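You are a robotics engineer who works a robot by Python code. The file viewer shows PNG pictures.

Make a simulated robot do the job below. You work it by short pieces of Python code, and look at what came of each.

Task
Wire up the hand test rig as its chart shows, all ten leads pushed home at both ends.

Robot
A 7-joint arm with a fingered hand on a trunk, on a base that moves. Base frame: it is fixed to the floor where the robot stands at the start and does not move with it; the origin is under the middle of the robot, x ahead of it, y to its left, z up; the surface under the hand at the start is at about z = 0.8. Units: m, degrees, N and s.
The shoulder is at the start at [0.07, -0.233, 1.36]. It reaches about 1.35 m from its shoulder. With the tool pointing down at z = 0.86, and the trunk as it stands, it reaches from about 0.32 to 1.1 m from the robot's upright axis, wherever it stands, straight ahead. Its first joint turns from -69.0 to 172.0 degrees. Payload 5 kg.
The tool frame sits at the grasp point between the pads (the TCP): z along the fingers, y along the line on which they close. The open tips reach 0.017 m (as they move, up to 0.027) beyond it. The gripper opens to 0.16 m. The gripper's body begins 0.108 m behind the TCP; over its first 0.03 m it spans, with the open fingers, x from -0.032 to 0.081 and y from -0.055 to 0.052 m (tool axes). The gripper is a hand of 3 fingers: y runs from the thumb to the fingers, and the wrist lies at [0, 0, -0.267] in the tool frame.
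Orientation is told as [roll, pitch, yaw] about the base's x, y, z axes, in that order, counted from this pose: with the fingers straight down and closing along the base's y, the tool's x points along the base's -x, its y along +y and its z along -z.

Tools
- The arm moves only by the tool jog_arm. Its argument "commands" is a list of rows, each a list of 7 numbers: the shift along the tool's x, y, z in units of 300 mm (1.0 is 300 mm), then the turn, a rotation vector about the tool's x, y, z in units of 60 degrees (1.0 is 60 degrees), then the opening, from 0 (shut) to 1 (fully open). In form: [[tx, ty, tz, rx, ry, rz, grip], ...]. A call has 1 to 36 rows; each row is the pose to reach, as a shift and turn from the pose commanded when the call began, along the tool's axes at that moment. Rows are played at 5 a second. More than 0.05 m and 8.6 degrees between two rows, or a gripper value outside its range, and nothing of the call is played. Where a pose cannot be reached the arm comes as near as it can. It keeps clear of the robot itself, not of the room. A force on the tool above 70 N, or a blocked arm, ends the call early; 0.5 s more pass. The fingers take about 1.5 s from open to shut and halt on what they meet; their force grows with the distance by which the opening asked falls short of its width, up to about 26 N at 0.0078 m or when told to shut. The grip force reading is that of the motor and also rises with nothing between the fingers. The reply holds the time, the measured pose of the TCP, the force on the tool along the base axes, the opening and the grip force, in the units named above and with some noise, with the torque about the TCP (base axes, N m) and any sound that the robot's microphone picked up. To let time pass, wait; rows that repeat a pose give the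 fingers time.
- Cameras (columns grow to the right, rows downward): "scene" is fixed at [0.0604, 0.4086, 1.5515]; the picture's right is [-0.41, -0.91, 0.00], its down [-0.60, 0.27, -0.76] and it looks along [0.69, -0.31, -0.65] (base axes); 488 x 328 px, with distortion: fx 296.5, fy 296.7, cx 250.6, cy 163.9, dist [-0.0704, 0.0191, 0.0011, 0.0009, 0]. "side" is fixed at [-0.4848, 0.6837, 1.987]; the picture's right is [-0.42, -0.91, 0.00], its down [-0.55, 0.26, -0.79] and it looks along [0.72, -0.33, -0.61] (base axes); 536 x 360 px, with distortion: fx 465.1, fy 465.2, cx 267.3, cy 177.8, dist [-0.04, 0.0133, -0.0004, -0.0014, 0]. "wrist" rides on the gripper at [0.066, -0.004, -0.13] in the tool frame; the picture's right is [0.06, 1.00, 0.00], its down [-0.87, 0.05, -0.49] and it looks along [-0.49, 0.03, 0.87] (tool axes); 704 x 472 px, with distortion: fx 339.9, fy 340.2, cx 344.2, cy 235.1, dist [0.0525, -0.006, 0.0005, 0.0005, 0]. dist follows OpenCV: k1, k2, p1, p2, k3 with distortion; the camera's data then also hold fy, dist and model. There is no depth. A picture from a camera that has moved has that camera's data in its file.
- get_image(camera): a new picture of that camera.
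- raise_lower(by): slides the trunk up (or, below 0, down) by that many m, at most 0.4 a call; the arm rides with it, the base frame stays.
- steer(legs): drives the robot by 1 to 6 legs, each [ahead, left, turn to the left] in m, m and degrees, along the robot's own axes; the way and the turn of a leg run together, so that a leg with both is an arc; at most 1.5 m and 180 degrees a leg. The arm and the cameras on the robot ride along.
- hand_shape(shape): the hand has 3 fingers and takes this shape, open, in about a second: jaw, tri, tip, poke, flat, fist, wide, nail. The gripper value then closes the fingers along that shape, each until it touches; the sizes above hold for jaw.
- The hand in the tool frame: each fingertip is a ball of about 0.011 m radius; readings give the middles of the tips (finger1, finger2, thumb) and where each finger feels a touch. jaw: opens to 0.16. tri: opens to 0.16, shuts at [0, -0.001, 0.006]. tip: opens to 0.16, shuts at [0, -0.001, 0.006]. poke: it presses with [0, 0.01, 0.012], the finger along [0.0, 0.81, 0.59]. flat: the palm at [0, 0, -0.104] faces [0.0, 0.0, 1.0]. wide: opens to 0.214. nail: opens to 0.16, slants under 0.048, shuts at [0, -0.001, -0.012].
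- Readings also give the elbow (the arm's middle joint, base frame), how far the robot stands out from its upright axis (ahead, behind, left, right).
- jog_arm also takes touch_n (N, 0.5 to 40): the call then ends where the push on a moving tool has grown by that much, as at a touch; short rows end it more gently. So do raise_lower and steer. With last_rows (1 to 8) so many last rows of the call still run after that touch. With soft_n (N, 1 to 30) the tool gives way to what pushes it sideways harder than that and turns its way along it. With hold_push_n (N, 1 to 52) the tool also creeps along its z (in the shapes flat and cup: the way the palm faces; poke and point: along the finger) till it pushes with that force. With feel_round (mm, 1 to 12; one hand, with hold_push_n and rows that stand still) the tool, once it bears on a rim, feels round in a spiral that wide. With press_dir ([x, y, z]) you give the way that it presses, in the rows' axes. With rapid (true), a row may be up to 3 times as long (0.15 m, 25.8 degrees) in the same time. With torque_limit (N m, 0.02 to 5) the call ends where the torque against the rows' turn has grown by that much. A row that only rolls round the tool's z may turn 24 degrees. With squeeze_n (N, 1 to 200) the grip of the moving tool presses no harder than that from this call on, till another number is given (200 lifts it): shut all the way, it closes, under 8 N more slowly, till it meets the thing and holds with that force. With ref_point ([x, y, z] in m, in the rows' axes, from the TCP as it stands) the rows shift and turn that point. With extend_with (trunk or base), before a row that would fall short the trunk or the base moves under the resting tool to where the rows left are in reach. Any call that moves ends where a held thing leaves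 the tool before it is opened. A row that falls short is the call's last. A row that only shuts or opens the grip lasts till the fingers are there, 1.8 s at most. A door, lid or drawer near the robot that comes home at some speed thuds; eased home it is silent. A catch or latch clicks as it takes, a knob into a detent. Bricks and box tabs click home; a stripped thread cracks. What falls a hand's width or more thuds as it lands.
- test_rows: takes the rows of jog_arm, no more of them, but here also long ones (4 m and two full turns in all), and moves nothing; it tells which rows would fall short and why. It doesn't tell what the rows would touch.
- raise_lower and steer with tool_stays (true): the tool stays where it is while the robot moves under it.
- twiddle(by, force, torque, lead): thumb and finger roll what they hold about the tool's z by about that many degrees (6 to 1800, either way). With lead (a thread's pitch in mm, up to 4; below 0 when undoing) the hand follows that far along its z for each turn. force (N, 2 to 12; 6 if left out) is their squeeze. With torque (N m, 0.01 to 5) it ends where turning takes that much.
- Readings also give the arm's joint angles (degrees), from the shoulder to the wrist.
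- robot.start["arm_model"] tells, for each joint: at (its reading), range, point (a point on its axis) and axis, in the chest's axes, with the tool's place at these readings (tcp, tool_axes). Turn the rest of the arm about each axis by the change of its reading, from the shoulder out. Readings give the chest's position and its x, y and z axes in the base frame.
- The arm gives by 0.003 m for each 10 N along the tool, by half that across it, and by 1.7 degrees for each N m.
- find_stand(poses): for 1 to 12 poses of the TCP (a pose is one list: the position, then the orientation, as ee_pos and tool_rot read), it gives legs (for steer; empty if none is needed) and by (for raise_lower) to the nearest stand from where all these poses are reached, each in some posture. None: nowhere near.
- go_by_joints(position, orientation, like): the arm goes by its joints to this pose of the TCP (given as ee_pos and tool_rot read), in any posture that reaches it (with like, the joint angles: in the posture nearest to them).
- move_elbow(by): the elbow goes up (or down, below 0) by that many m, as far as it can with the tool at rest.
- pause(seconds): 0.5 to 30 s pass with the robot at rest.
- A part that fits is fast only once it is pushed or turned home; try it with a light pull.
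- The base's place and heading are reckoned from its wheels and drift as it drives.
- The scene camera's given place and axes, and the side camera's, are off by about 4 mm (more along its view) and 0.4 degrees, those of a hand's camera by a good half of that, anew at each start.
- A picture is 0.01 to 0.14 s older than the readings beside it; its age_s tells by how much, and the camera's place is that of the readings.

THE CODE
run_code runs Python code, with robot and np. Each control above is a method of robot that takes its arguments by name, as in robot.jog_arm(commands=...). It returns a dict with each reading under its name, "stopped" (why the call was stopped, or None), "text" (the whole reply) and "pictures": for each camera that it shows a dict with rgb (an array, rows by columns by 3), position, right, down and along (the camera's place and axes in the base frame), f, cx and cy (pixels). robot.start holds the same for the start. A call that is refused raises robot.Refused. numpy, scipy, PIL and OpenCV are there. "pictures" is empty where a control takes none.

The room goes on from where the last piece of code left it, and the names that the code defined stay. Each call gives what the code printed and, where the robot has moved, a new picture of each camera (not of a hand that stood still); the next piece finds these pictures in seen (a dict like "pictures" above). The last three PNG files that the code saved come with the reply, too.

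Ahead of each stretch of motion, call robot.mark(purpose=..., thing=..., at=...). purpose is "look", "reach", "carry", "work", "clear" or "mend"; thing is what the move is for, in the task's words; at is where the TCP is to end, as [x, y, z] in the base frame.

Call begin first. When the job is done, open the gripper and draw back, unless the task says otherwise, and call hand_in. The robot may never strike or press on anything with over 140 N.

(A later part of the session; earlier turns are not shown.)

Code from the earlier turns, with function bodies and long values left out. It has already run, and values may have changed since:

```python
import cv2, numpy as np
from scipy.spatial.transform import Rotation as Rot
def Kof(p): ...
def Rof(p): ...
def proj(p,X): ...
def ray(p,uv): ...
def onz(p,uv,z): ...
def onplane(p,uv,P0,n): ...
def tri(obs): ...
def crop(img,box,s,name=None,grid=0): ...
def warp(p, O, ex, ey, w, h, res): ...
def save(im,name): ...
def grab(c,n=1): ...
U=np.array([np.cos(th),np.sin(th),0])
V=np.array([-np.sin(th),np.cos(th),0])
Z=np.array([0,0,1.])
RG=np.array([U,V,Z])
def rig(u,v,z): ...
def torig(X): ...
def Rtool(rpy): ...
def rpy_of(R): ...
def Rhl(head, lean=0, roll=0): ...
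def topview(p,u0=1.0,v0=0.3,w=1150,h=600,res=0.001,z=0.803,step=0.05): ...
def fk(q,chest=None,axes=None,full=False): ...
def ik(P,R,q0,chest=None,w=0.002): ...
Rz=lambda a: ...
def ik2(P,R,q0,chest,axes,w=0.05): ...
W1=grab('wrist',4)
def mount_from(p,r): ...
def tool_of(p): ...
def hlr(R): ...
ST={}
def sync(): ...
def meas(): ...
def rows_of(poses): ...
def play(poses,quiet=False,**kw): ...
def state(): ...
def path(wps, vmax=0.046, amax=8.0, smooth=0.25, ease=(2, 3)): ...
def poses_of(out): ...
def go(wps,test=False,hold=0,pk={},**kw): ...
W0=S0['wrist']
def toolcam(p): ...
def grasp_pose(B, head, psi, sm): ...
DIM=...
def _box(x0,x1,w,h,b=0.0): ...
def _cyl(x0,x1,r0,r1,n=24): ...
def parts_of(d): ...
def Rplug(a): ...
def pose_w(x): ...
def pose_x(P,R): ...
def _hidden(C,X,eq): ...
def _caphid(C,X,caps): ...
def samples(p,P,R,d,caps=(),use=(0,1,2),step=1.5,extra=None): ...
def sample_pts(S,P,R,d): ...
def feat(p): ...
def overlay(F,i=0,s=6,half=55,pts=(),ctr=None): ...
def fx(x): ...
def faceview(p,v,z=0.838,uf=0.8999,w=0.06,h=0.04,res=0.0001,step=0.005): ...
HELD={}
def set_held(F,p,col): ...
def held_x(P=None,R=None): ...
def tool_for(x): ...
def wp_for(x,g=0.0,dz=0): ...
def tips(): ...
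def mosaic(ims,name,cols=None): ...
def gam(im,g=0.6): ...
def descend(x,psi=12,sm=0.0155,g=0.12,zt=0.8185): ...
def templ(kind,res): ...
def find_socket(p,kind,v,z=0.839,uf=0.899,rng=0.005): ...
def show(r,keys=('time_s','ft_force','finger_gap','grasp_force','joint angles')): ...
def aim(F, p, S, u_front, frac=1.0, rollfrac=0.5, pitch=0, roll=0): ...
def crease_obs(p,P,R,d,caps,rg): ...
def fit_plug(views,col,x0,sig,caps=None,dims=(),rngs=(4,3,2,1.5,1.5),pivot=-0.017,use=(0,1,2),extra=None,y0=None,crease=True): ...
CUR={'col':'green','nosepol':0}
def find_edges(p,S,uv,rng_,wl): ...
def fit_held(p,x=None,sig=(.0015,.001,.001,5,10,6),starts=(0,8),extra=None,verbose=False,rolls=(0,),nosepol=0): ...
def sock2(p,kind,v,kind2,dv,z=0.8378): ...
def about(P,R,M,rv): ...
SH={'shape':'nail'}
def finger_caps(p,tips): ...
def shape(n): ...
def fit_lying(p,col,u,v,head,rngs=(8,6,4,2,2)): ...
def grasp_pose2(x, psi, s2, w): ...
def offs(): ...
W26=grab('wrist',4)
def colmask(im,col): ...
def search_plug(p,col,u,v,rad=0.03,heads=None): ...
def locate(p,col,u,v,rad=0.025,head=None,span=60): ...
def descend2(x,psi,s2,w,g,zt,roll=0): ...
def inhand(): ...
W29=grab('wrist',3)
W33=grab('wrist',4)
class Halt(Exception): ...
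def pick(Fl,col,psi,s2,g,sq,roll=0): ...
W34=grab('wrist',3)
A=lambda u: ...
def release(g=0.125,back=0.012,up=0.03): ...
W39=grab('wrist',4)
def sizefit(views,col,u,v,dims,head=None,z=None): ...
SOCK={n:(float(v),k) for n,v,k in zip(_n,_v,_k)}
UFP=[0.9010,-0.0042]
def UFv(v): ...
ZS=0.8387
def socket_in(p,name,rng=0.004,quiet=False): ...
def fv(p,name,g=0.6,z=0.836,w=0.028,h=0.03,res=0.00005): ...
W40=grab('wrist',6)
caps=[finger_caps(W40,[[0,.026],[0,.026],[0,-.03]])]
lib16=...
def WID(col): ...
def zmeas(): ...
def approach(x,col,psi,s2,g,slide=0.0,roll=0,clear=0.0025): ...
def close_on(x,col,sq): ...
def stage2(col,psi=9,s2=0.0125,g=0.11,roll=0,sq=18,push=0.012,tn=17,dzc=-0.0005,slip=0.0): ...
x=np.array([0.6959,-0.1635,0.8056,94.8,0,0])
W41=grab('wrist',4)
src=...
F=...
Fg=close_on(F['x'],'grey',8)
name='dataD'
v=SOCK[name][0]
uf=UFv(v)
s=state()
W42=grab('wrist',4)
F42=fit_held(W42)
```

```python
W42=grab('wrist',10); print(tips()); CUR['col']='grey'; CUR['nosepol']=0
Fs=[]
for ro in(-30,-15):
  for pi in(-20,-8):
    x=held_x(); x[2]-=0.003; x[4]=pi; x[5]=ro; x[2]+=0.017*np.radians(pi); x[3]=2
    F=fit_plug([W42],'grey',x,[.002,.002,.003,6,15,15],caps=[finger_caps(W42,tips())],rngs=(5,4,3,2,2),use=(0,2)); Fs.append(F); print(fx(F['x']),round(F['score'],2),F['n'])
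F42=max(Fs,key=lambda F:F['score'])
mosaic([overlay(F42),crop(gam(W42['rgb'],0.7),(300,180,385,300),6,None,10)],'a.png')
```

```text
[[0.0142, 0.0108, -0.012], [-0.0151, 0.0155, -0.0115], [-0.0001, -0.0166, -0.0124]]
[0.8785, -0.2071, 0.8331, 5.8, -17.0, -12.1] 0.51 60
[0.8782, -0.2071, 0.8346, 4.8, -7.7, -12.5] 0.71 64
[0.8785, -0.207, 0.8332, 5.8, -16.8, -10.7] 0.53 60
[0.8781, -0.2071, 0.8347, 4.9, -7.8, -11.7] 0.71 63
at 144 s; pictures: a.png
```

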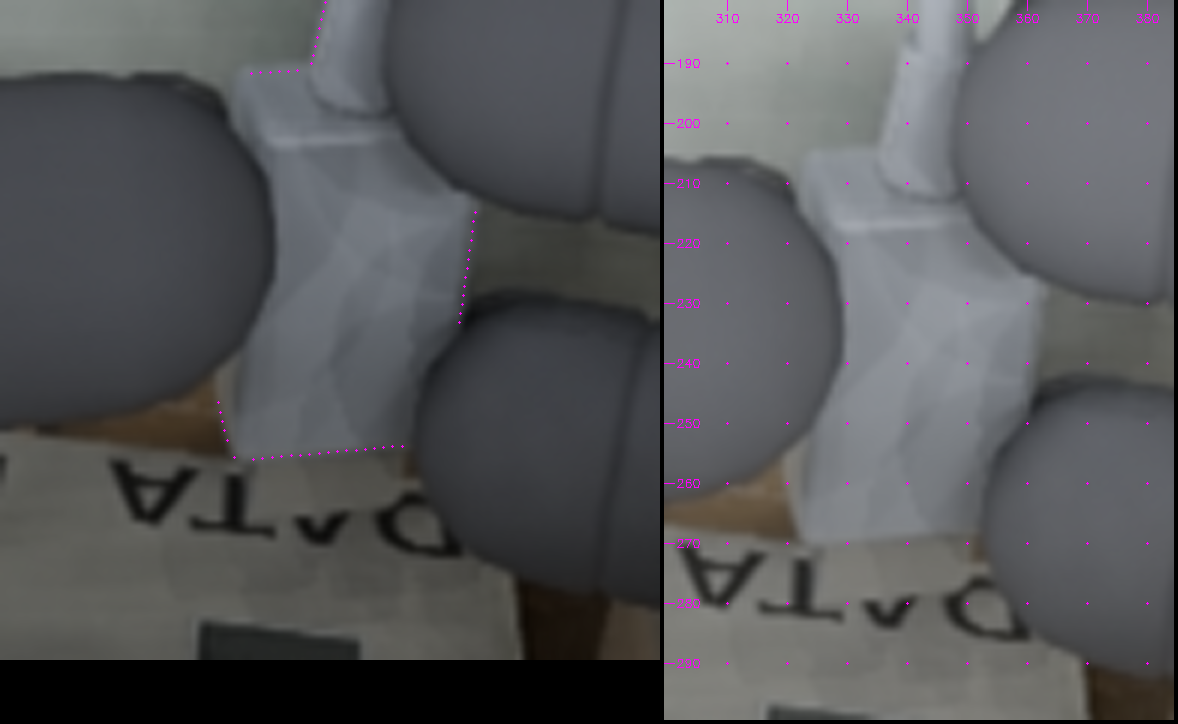

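```python
set_held(F42,W42,'grey')
s=state(); t=[s[0]-0.014,s[1],0.8065,s[3],0,3,0]
robot.mark(purpose='mend',thing='grey lead, plug that sank in the fingers',at=list(rig(*t[:3])))
r=go([[t[0]+0.002,t[1],s[2]-0.008,s[3],0,2,0],t],pk=dict(vmax=0.01,ease=(1,1)),quiet=True)
r=play(poses_of([t[:6]+[0.15],t[:2]+[0.812,s[3],0,1,0.15],t[:2]+[0.815,s[3],0,0,0.15]]))
W43=grab('wrist',4)
Fl=locate(W43,'grey',0.851,v,rad=0.012,head=3,span=20)
mosaic([overlay(Fl)],'a.png')
```

```text
cam [ 0.8439 -0.2066  0.8153] ee [ 0.8427 -0.207   0.815 ] cmd [ 0.8433 -0.2063  0.815 ] hlr [5.8, 0.2, -0.2] | 
   t=147.1 F(rig)=[ 0.4  0.7 -0.8] gap=0.0224 grip=0.1 
search [ 1.019  0.865 -0.196 13.   ]
lying [0.8664, -0.1948, 0.8041, 14.8, -4.9, -0.0] score 0.40 n 140
at 147 s; pictures: scene, wrist, side, a.png
```

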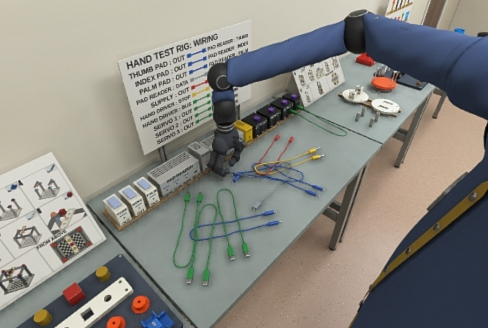

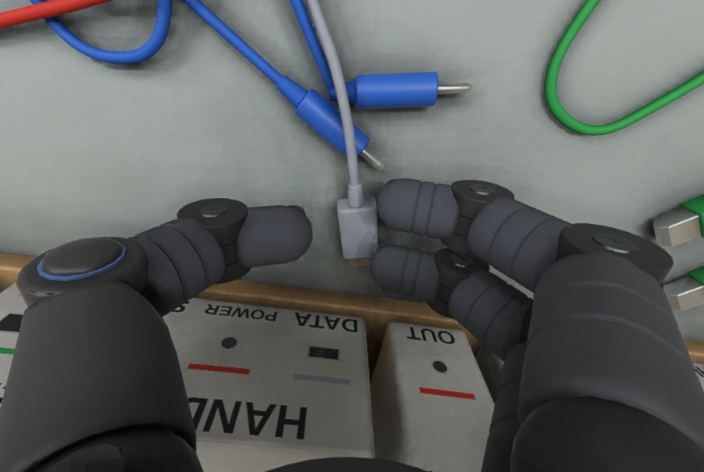

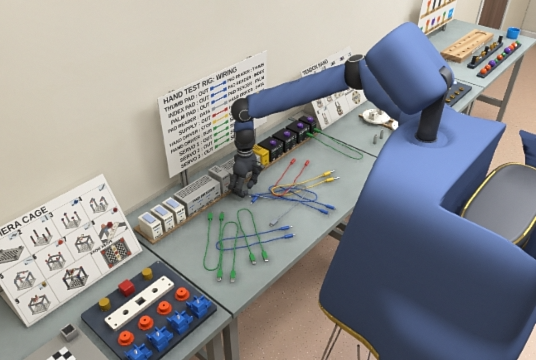

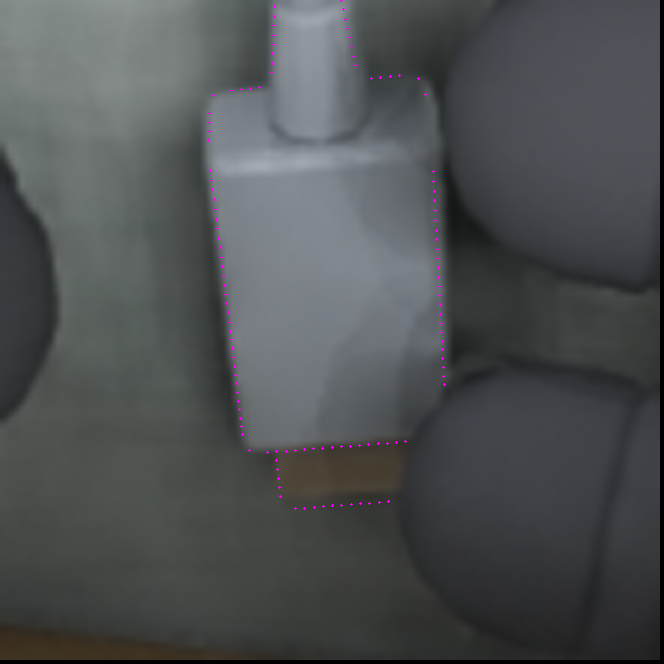

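```python
lib18=r'''
def close_on(x,col,sq,g,press=5,sig=None):
    r=play([(ST['P'],ST['R'],g)]*3+[(ST['P'],ST['R'],0.0)],squeeze_n=sq,hold_push_n=press)
    W=grab('wrist',3); CUR['col']=col; rnd=DIM[col]['k']=='cyl'
    F=fit_plug([W],col,x,sig or [.003,.003,.0005,5,2,0.01 if rnd else 3],caps=[finger_caps(W,tips())],rngs=(6,4,3,2,2))
    set_held(F,W,col); print('grasped',fx(F['x']),'score %.2f'%F['score'],inhand()); F['W']=W
    return F
'''
open('lib18.py','w').write(lib18); exec(lib18)
CUR['col']='grey'
Fl=fit_plug([W43],'grey',[0.866,-0.195,0.8056,15,-10,0],[.003,.003,.0005,5,8,4],caps=[finger_caps(W43,tips())],rngs=(4,3,2,2,2),pivot=0); print(fx(Fl['x']),Fl['score'])
robot.mark(purpose='mend',thing='grey lead, plug for HAND DRIVER DATA',at=list(rig(0.846,-0.2,0.80)))
r=approach(Fl['x'],'grey',4,0.0055,0.15)
Fg=close_on(Fl['x'],'grey',5,0.15,sig=[.003,.003,.001,5,5,4])
robot.mark(purpose='carry',thing='grey lead, plug for HAND DRIVER DATA',at=list(tool_for([uf-0.018,v,ZS,0,0,0])[0]))
s=state()
r=go([[s[0]-0.002,s[1],s[2]+0.03,s[3]-3,3,0,0],wp_for([uf-0.019,v,ZS,0,0,0])],pk=dict(vmax=0.012,ease=(1,1)))
W44=grab('wrist',4)
F44=fit_held(W44); print(fx(held_x()))
S,c=socket_in(W44,name)
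mosaic([overlay(Fg),overlay(F44)],'a.png')
```

```text
[0.8645, -0.1953, 0.8059, 14.7, -9.6, -1.5] 0.7179645448050288
cam [ 0.846  -0.2014  0.7983] ee [ 0.8471 -0.2005  0.7989] cmd [ 0.846  -0.2013  0.7982] hlr [18.7, 0.1, 0.1] | stopped in row 3: the force on the tool changed by as much as was aske
   t=149.7 F(rig)=[0.5 0.4 0.9] gap=0.0242 grip=0.0 > touch: [[0.0195, 0.0167, -0.0023], -, -]
cam [ 0.8437 -0.2008  0.7983] ee [ 0.8451 -0.2004  0.7985] cmd [ 0.8432 -0.2008  0.7997] hlr [18.7, 0.1, 0.2] | 
   t=151.5 F(rig)=[-1.1 -0.1  5.9] gap=0.0145 grip=1.4 > mean force: [-0.19, 0.54, 4.08] > touch: [[0.0145, 0.0145, -0.0042], [-0.0144, 0.0145, -0.0043], [-0.0005, -0.0155, -0.0055]]
grasped [0.8639, -0.1978, 0.8064, 9.6, -7.8, -3.0] score 0.69 [[-38.4, 15.1, -0.9], [-8.7, 18.6, 3.1], [-18.2, -19.8, 1.3]]
cam [ 0.8618 -0.2066  0.8249] ee [ 0.8645 -0.2058  0.8241] cmd [ 0.8608 -0.2064  0.8275] hlr [8.7, 8.4, 1.7] | 
   t=153.8 F(rig)=[-0.9  0.7 -0.6] gap=0.0111 grip=5.2 > touch: [[0.013, 0.0068, -0.0119], [-0.014, 0.0069, -0.0122], [-0.0023, -0.0094, -0.0134]]
fit [0.8805, -0.2077, 0.835, 0.1, -1.2, -1.6] score 0.60 n 100 W 16.4 11.6 tip [ 0.8881 -0.2077  0.8348]
[0.8808, -0.2075, 0.8359, -0.1, 0.3, -0.1]
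socket dataD [ 0.898  -0.2062  0.8388] in plane [ 0.8989 -0.206   0.838 ] match 0.91
at 154 s; pictures: scene, wrist, side, a.png
```

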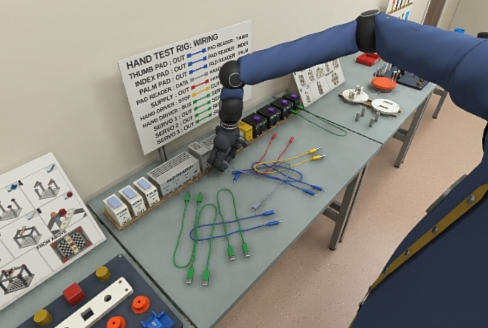

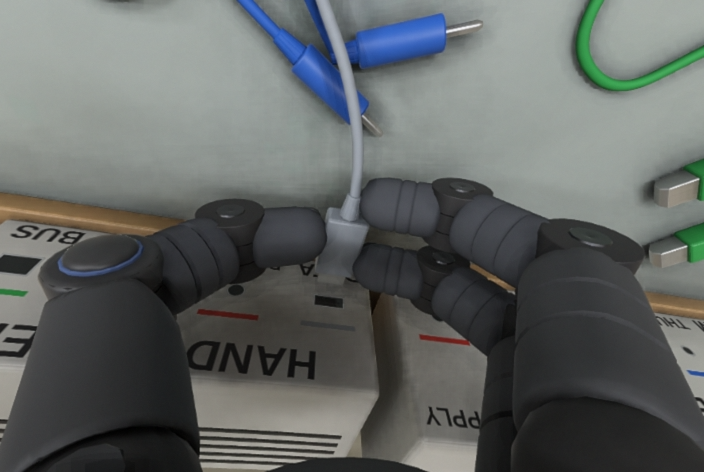

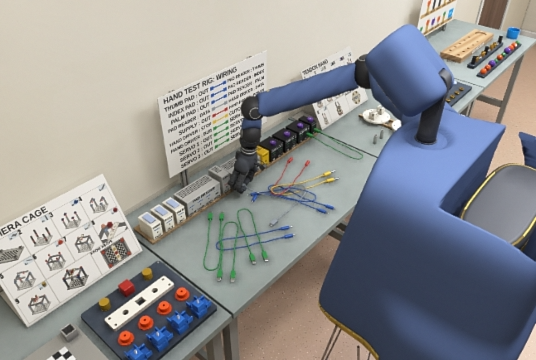

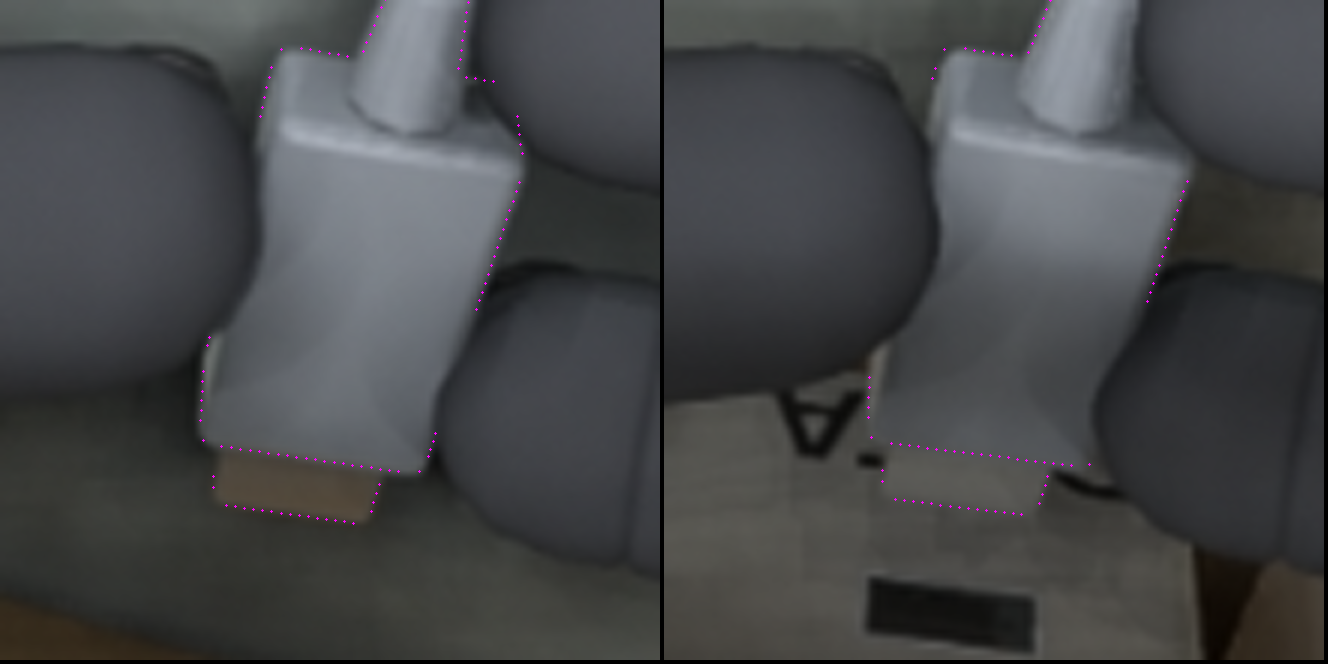

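```python
lib19=r'''
def blend(F,w=0.5):
    # average the fitted pose with the pose foretold from the grasp
    xp=held_x(); x=F['x']*(1-w)+xp*w; x[[1,3]]=F['x'][[1,3]]; G=dict(F); G['x']=x; G['P'],G['R']=pose_w(x); return G
def insert(F,W,S,ends,sq,tn,step=0.0015,gap0=0.0065,rollfrac=0.7,roll=0):
    # rows that take the nose to gap0 before the face, then on till the body's front is commanded to S+ends
    nL=DIM[HELD['col']]['nL']; u0=F['x'][0]-S[0]; u1=max(-nL-gap0,u0+0.001)
    us=[u1,u1+0.002]+list(np.arange(u1+0.004,ends+1e-6,step))
    ps=[aim(F,W,S,S[0]+u,rollfrac=rollfrac,roll=roll)+(0.0,) for u in us]
    r=play(ps,touch_n=tn,squeeze_n=sq); ST['snap']='snap' in r['text'] or 'click' in r['text']; return r
'''
open('lib19.py','w').write(lib19); exec(lib19)
Fb=blend(F44); set_held(Fb,W44,'grey')
robot.mark(purpose='work',thing='grey lead, plug into HAND DRIVER DATA',at=list(aim(Fb,W44,S,S[0])[0]))
r=insert(Fb,W44,S,0.005,15,15)
W45=grab('wrist',4)
mosaic([crop(gam(W45['rgb'],0.6),(290,170,390,320),4,None,10),fv(W45,name)],'a.png')
```

```text
cam [ 0.8704 -0.2044  0.8284] ee [ 0.8709 -0.2048  0.8271] cmd [ 0.8704 -0.2044  0.8284] hlr [8.8, 9.0, 2.0] | stopped in row 9: the force on the tool changed by as much as was aske
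   t=156.5 F(rig)=[-4.5 -0.2  0. ] gap=0.01 grip=14.7 > touch: [[0.0131, 0.0078, -0.0122], [-0.0142, 0.0071, -0.0123], [-0.0006, -0.0078, -0.0129]]
at 157 s; pictures: scene, wrist, side, a.png
```

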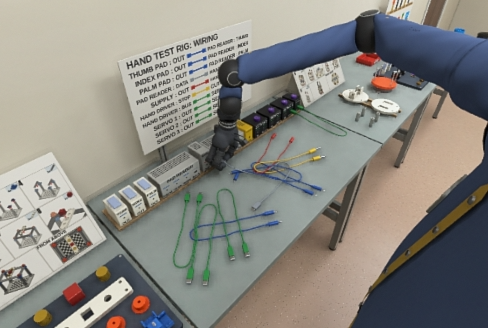

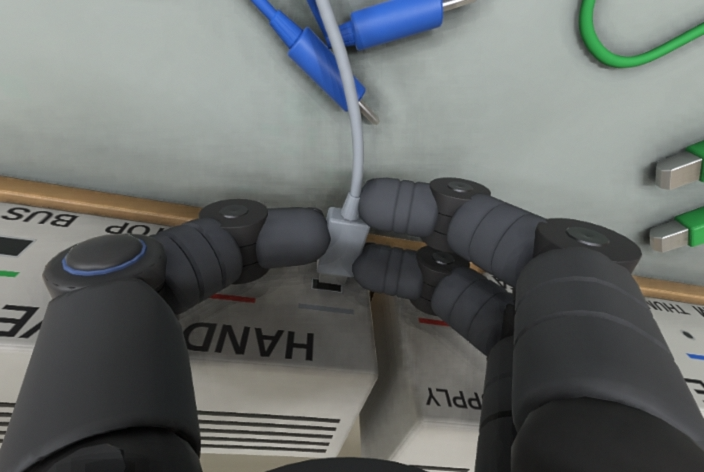

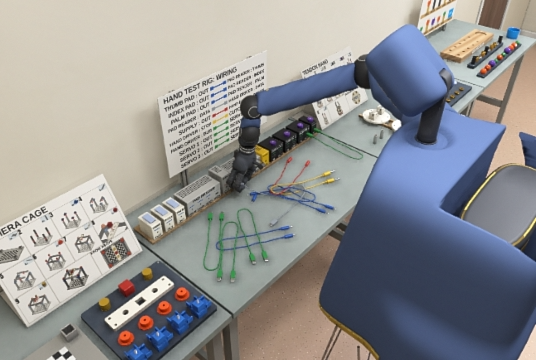

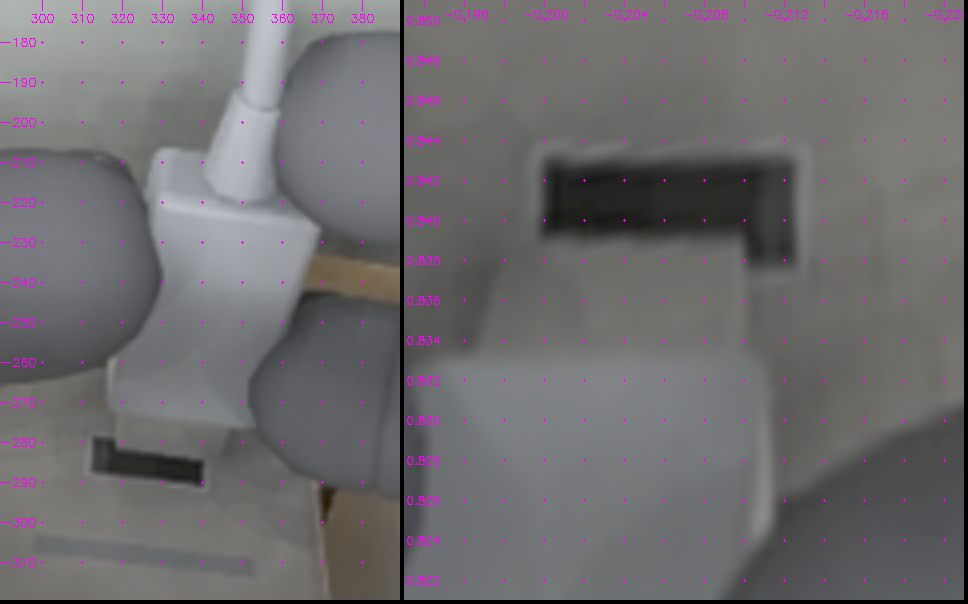

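```python
W45=grab('wrist',10)
F45=fit_held(W45); print(fx(held_x()),tips())
S,c=socket_in(W45,name)
a=find_socket(W45,'grey',v,z=ZS,uf=uf); print(a)
mosaic([overlay(F45),gam(faceview(W45,v-0.02,z=0.85,uf=uf,w=0.1,h=0.066),0.6)],'a.png')
```

```text
fit [0.8888, -0.2047, 0.8393, 0.9, -0.1, -1.9] score 0.71 n 95 W 16.2 11.7 tip [ 0.8964 -0.2045  0.8393]
[0.8893, -0.2053, 0.8393, 0.2, -0.0, -0.5] [[0.0152, 0.0144, -0.0125], [-0.015, 0.0147, -0.012], [-0.0004, -0.017, -0.0145]]
socket dataD [ 0.8998 -0.2051  0.8399] in plane [ 0.8989 -0.2053  0.8407] match 0.80
(array([328.54364032, 285.65438934]), 0.7984803915023804, array([ 0.8989294, -0.2053   ,  0.8407   ]))
at 157 s; pictures: a.png
```

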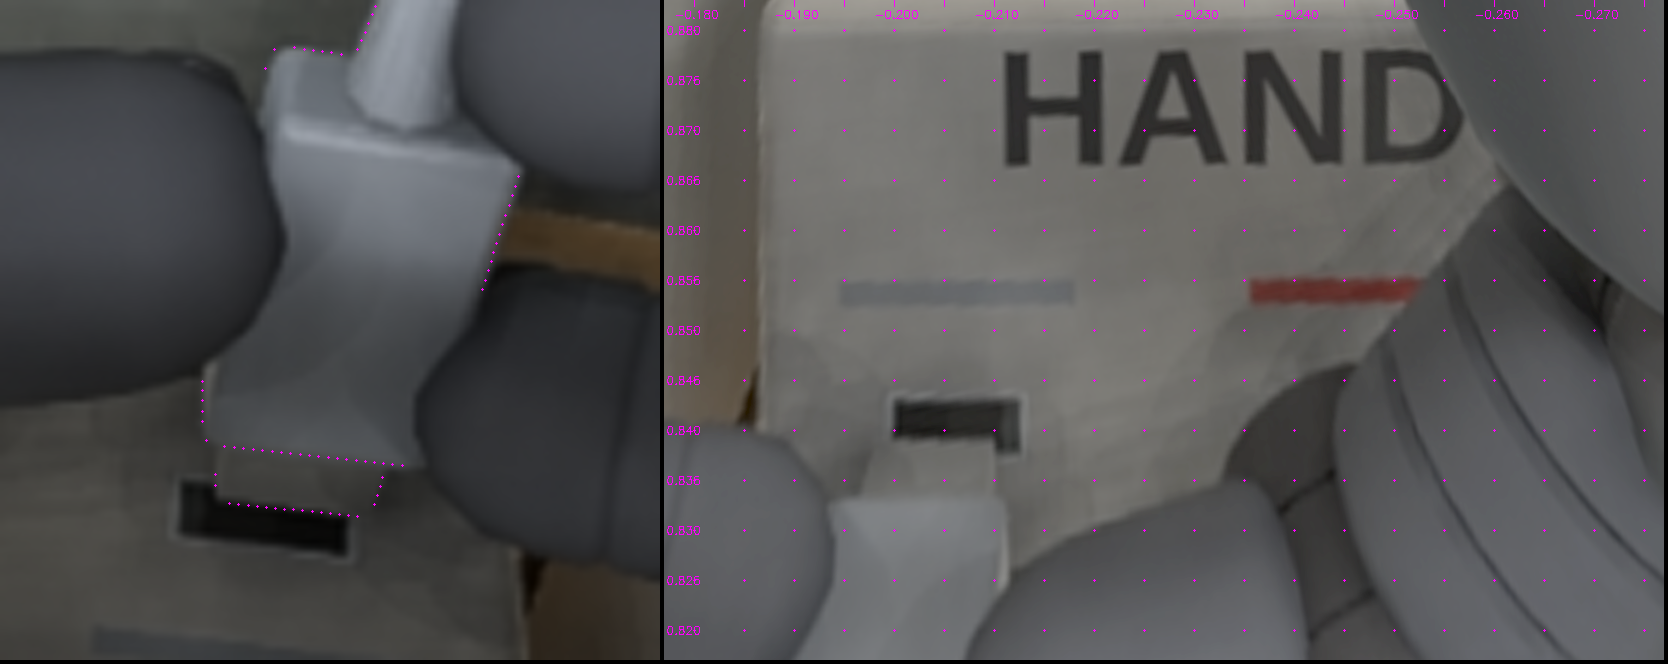

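```python
lib20=r'''
def face_from(p,names,u0=0.901,z0=0.838,thr=0.8,quiet=False):
    # sockets seen in one picture -> scale by their known spacing -> face distance and socket height in this picture's frame
    C=torig(p['position']); X=[];vs=[];used=[]
    for n in names:
        v,kind=SOCK[n]; uv=proj(p,rig(u0,v,z0))
        if not(15<uv[0]<690 and 15<uv[1]<460): continue
        uv,c,x=find_socket(p,kind,v,z=z0,uf=u0,rng=0.004)
        if c>thr: X.append(x); vs.append(v); used.append(n)
    if len(X)<2:
        if not quiet: print('too few',used)
        return None
    X=np.array(X); k=1/np.polyfit(vs,X[:,1],1)[0]; Y=C+(X-C)*k
    if not quiet: print(used,'u %.4f'%Y[0,0],'z',np.round(Y[:,2],4),'dv',np.round((Y[:,1]-vs)*1000,1))
    return dict(zip(used,Y))
'''
open('lib20.py','w').write(lib20); exec(lib20)
for W in(W42,W43,W44,W45,W1,W0,W26,W33,W39,W34,W29):
    face_from(W,list(SOCK),thr=0.8 if W is not W0 else 0.6)
```

```text
['power', 'dataD'] u 0.9013 z [0.8359 0.8357] dv [-0.7 -0.7]
['power', 'dataD', 'supply'] u 0.9009 z [0.8374 0.8371 0.8368] dv [0.7 0.6 0.7]
['dataD', 'thumb'] u 0.8993 z [0.8377 0.8368] dv [1. 1.]
['dataD', 'thumb'] u 0.9006 z [0.8391 0.8373] dv [1.9 1.9]
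['cutout', 'bus', 'stop', 'power', 'dataD', 'supply', 'dataR', 'index', 'thumb'] u 0.8998 z [0.8385 0.8382 0.8376 0.8374 0.8371 0.8367 0.8363 0.8359 0.8357] dv [0.8 0.5 0.2 0.1 0.2 0.1 0.3 0.5 0.7]
['S3out', 'S3in', 'S1out', 'S1in', 'S2out', 'S2in', 'cutout'] u 0.9016 z [0.8382 0.8379 0.8378 0.8376 0.8376 0.8374 0.8371] dv [-1.1 -1.5 -1.6 -1.2 -1.5 -1.3 -1.3]
['S3out', 'S3in', 'S1out', 'S1in'] u 0.9016 z [0.8394 0.8392 0.839  0.8388] dv [1.7 1.7 1.7 1.7]
['S3out', 'S3in'] u 0.9019 z [0.8369 0.8367] dv [0.8 0.8]
too few []
['S3out', 'S2out'] u 0.8992 z [0.8391 0.8375] dv [-0.4 -0.4]
too few ['S3out']
at 157 s; pictures: none, as the robot has not moved
```

```python
UFP[:]=[0.9014,-0.0018]; ZS=0.8378; uf=UFv(v)
S=np.array([0.9012,-0.2058,0.8381]); set_held(F45,W45,'grey')
robot.mark(purpose='mend',thing='grey lead, plug into HAND DRIVER DATA',at=list(aim(F45,W45,S,S[0])[0]))
ps=[(ST['P']-0.003*U,ST['R'],0.0)]+[aim(F45,W45,S,S[0]+u-0.0013,rollfrac=0.7)+(0.0,) for u in[-0.0145]+list(np.arange(-0.013,0.0051,0.0015))]
r=play(ps,touch_n=18)
W46=grab('wrist',4)
mosaic([crop(gam(W46['rgb'],0.6),(290,170,390,320),4,None,10),fv(W46,name)],'a.png')
```

```text
cam [ 0.87   -0.2049  0.8256] ee [ 0.8713 -0.2053  0.8266] cmd [ 0.87   -0.2049  0.8256] hlr [7.6, 9.3, 3.7] | stopped in row 10: the force on the tool changed by as much as was ask
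   t=159.0 F(rig)=[-5.1 -0.6  0.1] gap=0.01 grip=15.2 > touch: [[0.0112, 0.0075, -0.0124], [-0.0138, 0.007, -0.0119], [-0.0003, -0.0073, -0.0136]]
at 159 s; pictures: scene, wrist, side, a.png
```

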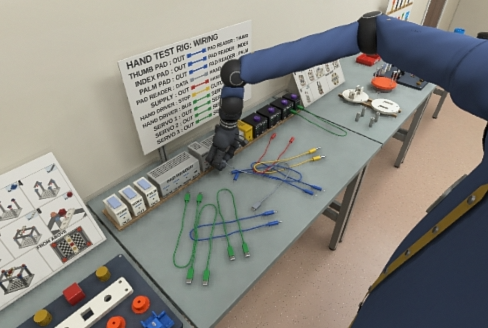

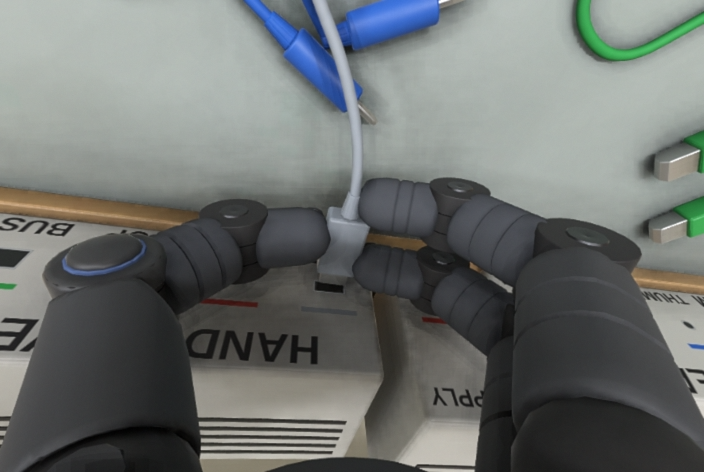

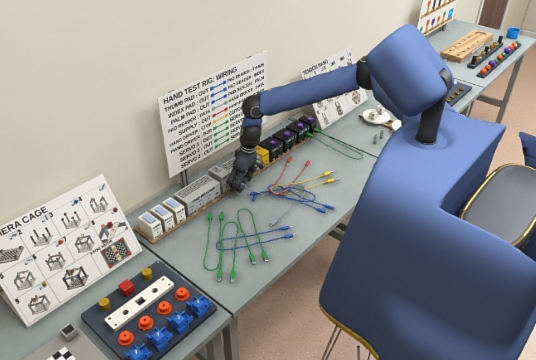

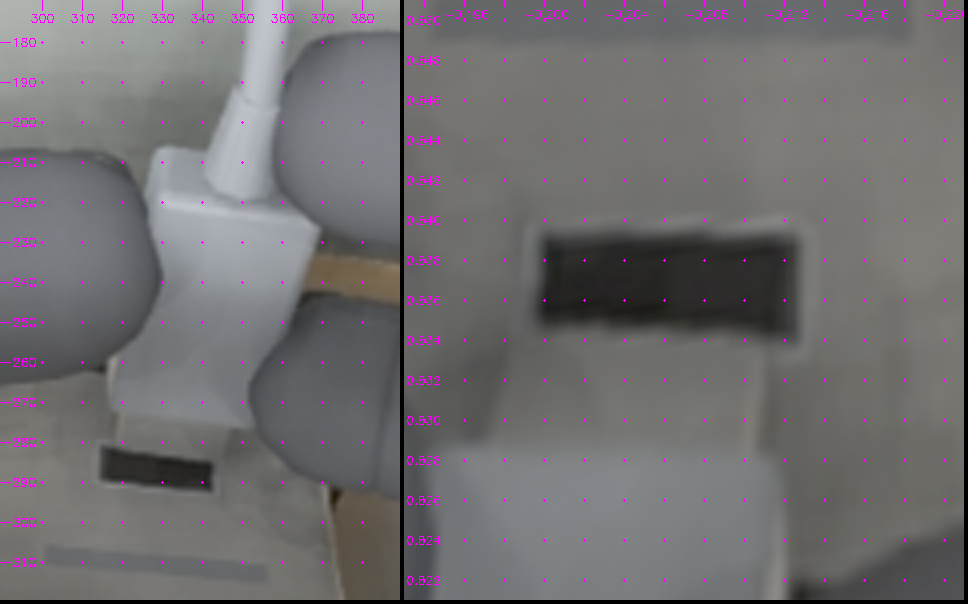

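```python
P0,Rr=ST['P'].copy(),ST['R'].copy(); P1=P0-0.0015*U+0.001*Z-0.0005*V
r=play([(P0-0.002*U,Rr,0.0),(P1,Rr,0.0)],quiet=True)
r=play([(P1,Rr,0.0)]*4,hold_push_n=13,feel_round=3,press_dir=(Rr.T@U).tolist())
W47=grab('wrist',4)
mosaic([crop(gam(W47['rgb'],0.6),(290,170,390,320),4,None,10),fv(W47,name)],'a.png')
```

```text
cam [ 0.8782 -0.2063  0.8258] ee [ 0.8792 -0.2058  0.826 ] cmd [ 0.8782 -0.2062  0.8257] hlr [8.1, 14.0, 2.6] | stopped in row 4: it sank and bears again, or is held from two sides; 
   t=165.3 F(rig)=[-1.9 -1.1  1.9] gap=0.0099 grip=14.8 > mean force: [-5.1, -2.52, 0.89] > touch: [[0.0124, 0.0075, -0.0106], [-0.0152, 0.0077, -0.0117], [-0.0013, -0.008, -0.0134]] > the tool went since the first touch: [0.0067, 0.0023, -0.0022] > heard: snap
at 165 s; pictures: scene, wrist, side, a.png
```

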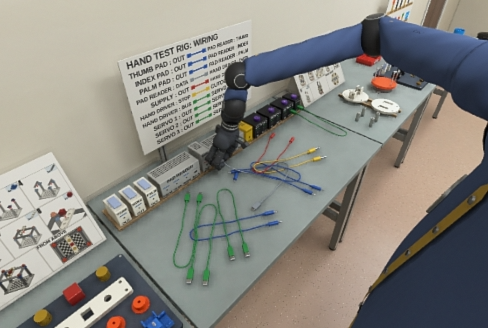

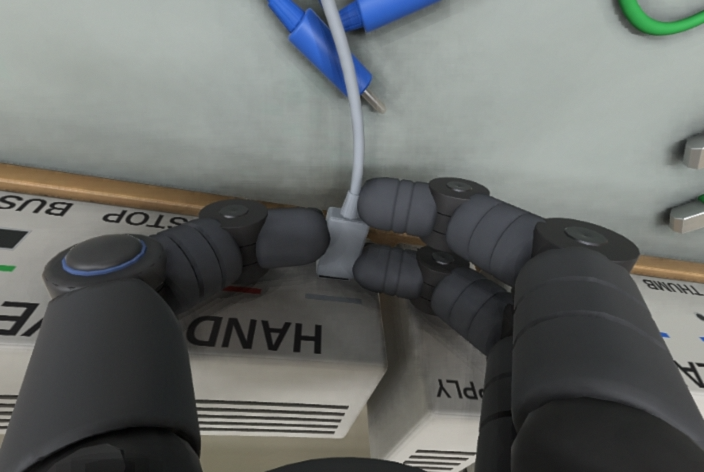

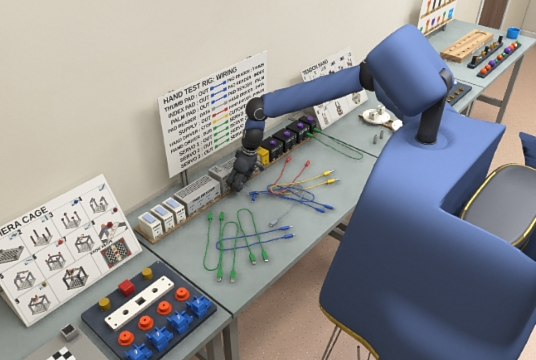

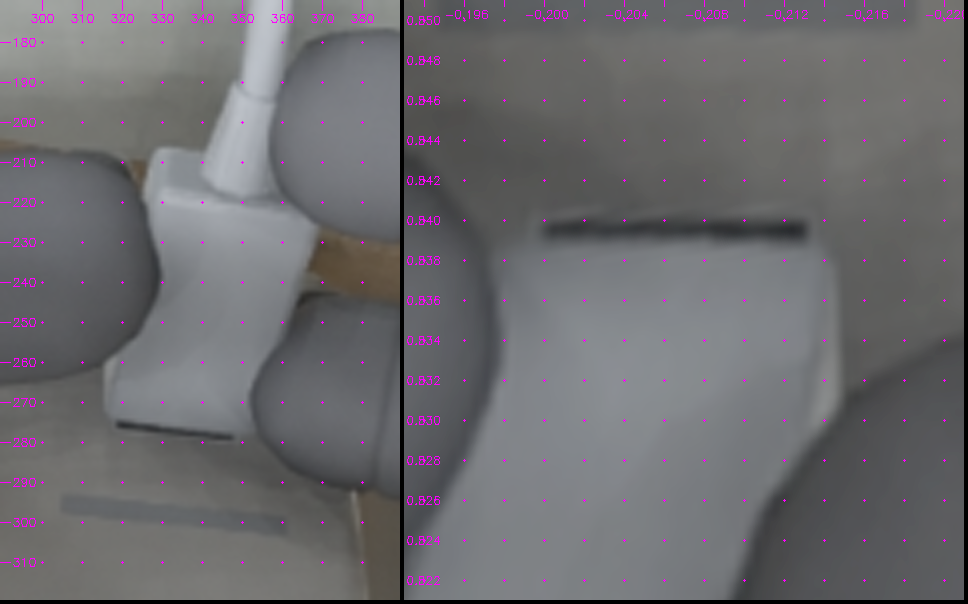

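```python
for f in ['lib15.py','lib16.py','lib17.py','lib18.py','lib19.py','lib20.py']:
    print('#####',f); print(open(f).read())
print(state())
for c in ['scene','side','wrist']:
    save(cv2.resize(seen[c]['rgb'],None,fx=2 if c!='wrist' else 1.5,fy=2 if c!='wrist' else 1.5,interpolation=cv2.INTER_CUBIC),c+'.png')
```

```text
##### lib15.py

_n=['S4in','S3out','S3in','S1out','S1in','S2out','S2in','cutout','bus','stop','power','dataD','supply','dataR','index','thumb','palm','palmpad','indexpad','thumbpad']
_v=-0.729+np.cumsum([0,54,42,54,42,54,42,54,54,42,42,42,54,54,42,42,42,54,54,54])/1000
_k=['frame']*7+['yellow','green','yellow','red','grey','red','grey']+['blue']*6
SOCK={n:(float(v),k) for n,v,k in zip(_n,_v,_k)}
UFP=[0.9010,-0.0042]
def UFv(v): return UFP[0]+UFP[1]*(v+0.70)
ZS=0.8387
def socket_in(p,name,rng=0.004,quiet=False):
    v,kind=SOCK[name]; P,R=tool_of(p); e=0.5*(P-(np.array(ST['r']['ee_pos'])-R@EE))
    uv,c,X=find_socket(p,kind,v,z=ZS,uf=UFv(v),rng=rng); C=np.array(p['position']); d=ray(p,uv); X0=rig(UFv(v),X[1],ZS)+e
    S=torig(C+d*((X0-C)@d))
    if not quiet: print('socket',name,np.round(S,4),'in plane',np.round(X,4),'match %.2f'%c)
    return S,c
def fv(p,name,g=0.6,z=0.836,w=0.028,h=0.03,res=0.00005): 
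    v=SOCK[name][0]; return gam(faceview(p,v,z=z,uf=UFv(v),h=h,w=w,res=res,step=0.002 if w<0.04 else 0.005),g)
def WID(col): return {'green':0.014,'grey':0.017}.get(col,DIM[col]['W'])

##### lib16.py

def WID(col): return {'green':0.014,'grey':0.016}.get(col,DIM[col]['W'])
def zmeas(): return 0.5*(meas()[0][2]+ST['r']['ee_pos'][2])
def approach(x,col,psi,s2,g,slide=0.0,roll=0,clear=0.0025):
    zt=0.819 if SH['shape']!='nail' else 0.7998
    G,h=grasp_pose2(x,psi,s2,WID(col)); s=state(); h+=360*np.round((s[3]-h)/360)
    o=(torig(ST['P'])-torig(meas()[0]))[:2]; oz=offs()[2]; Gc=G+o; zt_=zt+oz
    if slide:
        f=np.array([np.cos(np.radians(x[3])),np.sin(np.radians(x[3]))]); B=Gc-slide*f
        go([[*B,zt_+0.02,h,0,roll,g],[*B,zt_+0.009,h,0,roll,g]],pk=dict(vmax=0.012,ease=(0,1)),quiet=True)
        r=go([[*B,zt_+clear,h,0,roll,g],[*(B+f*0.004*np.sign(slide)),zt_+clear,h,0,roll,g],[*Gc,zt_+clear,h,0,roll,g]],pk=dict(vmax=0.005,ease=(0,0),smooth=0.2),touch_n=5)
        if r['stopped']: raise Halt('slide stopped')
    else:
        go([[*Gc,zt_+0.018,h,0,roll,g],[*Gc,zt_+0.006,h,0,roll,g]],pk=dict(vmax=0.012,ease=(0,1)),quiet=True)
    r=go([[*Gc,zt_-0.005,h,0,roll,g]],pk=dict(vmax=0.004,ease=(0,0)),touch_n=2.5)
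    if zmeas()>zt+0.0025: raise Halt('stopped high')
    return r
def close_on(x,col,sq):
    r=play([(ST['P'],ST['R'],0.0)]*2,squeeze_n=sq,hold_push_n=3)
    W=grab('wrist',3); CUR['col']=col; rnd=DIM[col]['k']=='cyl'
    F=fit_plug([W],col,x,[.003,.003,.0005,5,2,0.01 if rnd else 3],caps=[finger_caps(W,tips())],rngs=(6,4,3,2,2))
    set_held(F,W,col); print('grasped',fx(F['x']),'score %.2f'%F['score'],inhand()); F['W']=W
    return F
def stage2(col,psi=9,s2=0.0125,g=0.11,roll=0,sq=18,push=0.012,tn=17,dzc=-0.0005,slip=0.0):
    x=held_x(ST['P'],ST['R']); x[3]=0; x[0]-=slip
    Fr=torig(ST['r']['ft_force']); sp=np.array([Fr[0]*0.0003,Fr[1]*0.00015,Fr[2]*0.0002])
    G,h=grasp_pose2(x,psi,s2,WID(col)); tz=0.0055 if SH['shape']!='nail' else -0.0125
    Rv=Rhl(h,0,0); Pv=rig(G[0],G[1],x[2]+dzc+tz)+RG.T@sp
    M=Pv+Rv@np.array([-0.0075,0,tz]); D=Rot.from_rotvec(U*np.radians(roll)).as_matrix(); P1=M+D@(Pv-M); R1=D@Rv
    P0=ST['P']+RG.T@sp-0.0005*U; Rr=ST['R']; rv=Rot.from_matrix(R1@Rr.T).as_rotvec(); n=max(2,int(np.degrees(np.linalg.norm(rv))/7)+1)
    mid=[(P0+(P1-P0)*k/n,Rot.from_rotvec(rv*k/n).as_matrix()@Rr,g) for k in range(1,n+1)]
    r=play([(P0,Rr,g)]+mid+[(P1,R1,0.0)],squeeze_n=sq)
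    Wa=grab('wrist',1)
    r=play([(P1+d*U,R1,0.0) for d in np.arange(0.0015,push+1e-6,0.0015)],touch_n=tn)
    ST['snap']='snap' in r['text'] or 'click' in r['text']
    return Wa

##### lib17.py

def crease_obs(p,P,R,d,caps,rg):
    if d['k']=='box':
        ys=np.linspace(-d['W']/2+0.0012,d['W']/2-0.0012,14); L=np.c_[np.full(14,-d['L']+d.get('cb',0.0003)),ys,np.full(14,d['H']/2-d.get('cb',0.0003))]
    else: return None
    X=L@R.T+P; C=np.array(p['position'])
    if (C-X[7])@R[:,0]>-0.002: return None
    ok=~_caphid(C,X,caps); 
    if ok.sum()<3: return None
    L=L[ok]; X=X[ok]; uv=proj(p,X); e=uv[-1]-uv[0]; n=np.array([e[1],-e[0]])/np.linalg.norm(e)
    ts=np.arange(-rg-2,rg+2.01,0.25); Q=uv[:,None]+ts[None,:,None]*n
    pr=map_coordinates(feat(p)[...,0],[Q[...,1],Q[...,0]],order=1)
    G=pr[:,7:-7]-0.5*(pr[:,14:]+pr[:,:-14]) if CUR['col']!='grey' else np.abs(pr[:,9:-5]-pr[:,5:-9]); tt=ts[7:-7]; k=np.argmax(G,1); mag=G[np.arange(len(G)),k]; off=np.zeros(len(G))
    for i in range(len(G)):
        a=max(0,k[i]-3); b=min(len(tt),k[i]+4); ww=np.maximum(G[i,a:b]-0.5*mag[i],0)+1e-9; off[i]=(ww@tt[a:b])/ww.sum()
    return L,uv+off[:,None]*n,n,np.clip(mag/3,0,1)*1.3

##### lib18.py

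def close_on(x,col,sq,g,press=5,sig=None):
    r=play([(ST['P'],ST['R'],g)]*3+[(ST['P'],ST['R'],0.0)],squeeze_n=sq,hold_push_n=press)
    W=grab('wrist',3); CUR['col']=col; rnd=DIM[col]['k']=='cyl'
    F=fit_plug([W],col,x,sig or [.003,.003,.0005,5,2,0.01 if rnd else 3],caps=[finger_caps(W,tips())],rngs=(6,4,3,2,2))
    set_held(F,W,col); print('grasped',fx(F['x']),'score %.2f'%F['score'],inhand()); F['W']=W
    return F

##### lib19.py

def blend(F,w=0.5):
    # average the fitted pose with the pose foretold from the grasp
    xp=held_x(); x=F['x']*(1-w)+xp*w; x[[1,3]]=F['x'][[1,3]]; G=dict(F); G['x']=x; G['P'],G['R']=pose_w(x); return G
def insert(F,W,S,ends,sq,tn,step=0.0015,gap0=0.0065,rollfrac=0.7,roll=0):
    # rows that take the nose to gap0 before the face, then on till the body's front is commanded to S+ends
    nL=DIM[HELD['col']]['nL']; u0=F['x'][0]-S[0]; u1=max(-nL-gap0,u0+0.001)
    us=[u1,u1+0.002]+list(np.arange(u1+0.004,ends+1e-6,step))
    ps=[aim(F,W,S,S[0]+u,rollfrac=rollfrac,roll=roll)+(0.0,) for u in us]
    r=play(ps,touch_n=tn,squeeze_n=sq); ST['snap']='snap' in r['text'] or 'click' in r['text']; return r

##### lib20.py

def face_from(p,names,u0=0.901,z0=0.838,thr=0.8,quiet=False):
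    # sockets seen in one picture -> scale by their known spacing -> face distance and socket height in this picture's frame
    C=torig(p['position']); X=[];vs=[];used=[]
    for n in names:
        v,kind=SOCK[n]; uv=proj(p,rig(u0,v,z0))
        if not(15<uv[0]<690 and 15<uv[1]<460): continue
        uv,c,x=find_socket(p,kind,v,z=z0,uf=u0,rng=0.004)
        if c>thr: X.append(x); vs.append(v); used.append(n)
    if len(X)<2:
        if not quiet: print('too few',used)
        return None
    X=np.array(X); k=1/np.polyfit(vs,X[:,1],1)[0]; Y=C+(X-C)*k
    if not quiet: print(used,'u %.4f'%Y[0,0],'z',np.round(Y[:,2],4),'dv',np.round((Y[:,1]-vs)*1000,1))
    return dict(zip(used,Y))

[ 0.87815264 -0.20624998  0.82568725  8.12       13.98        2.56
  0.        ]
at 165 s; pictures: scene.png, side.png, wrist.png
```

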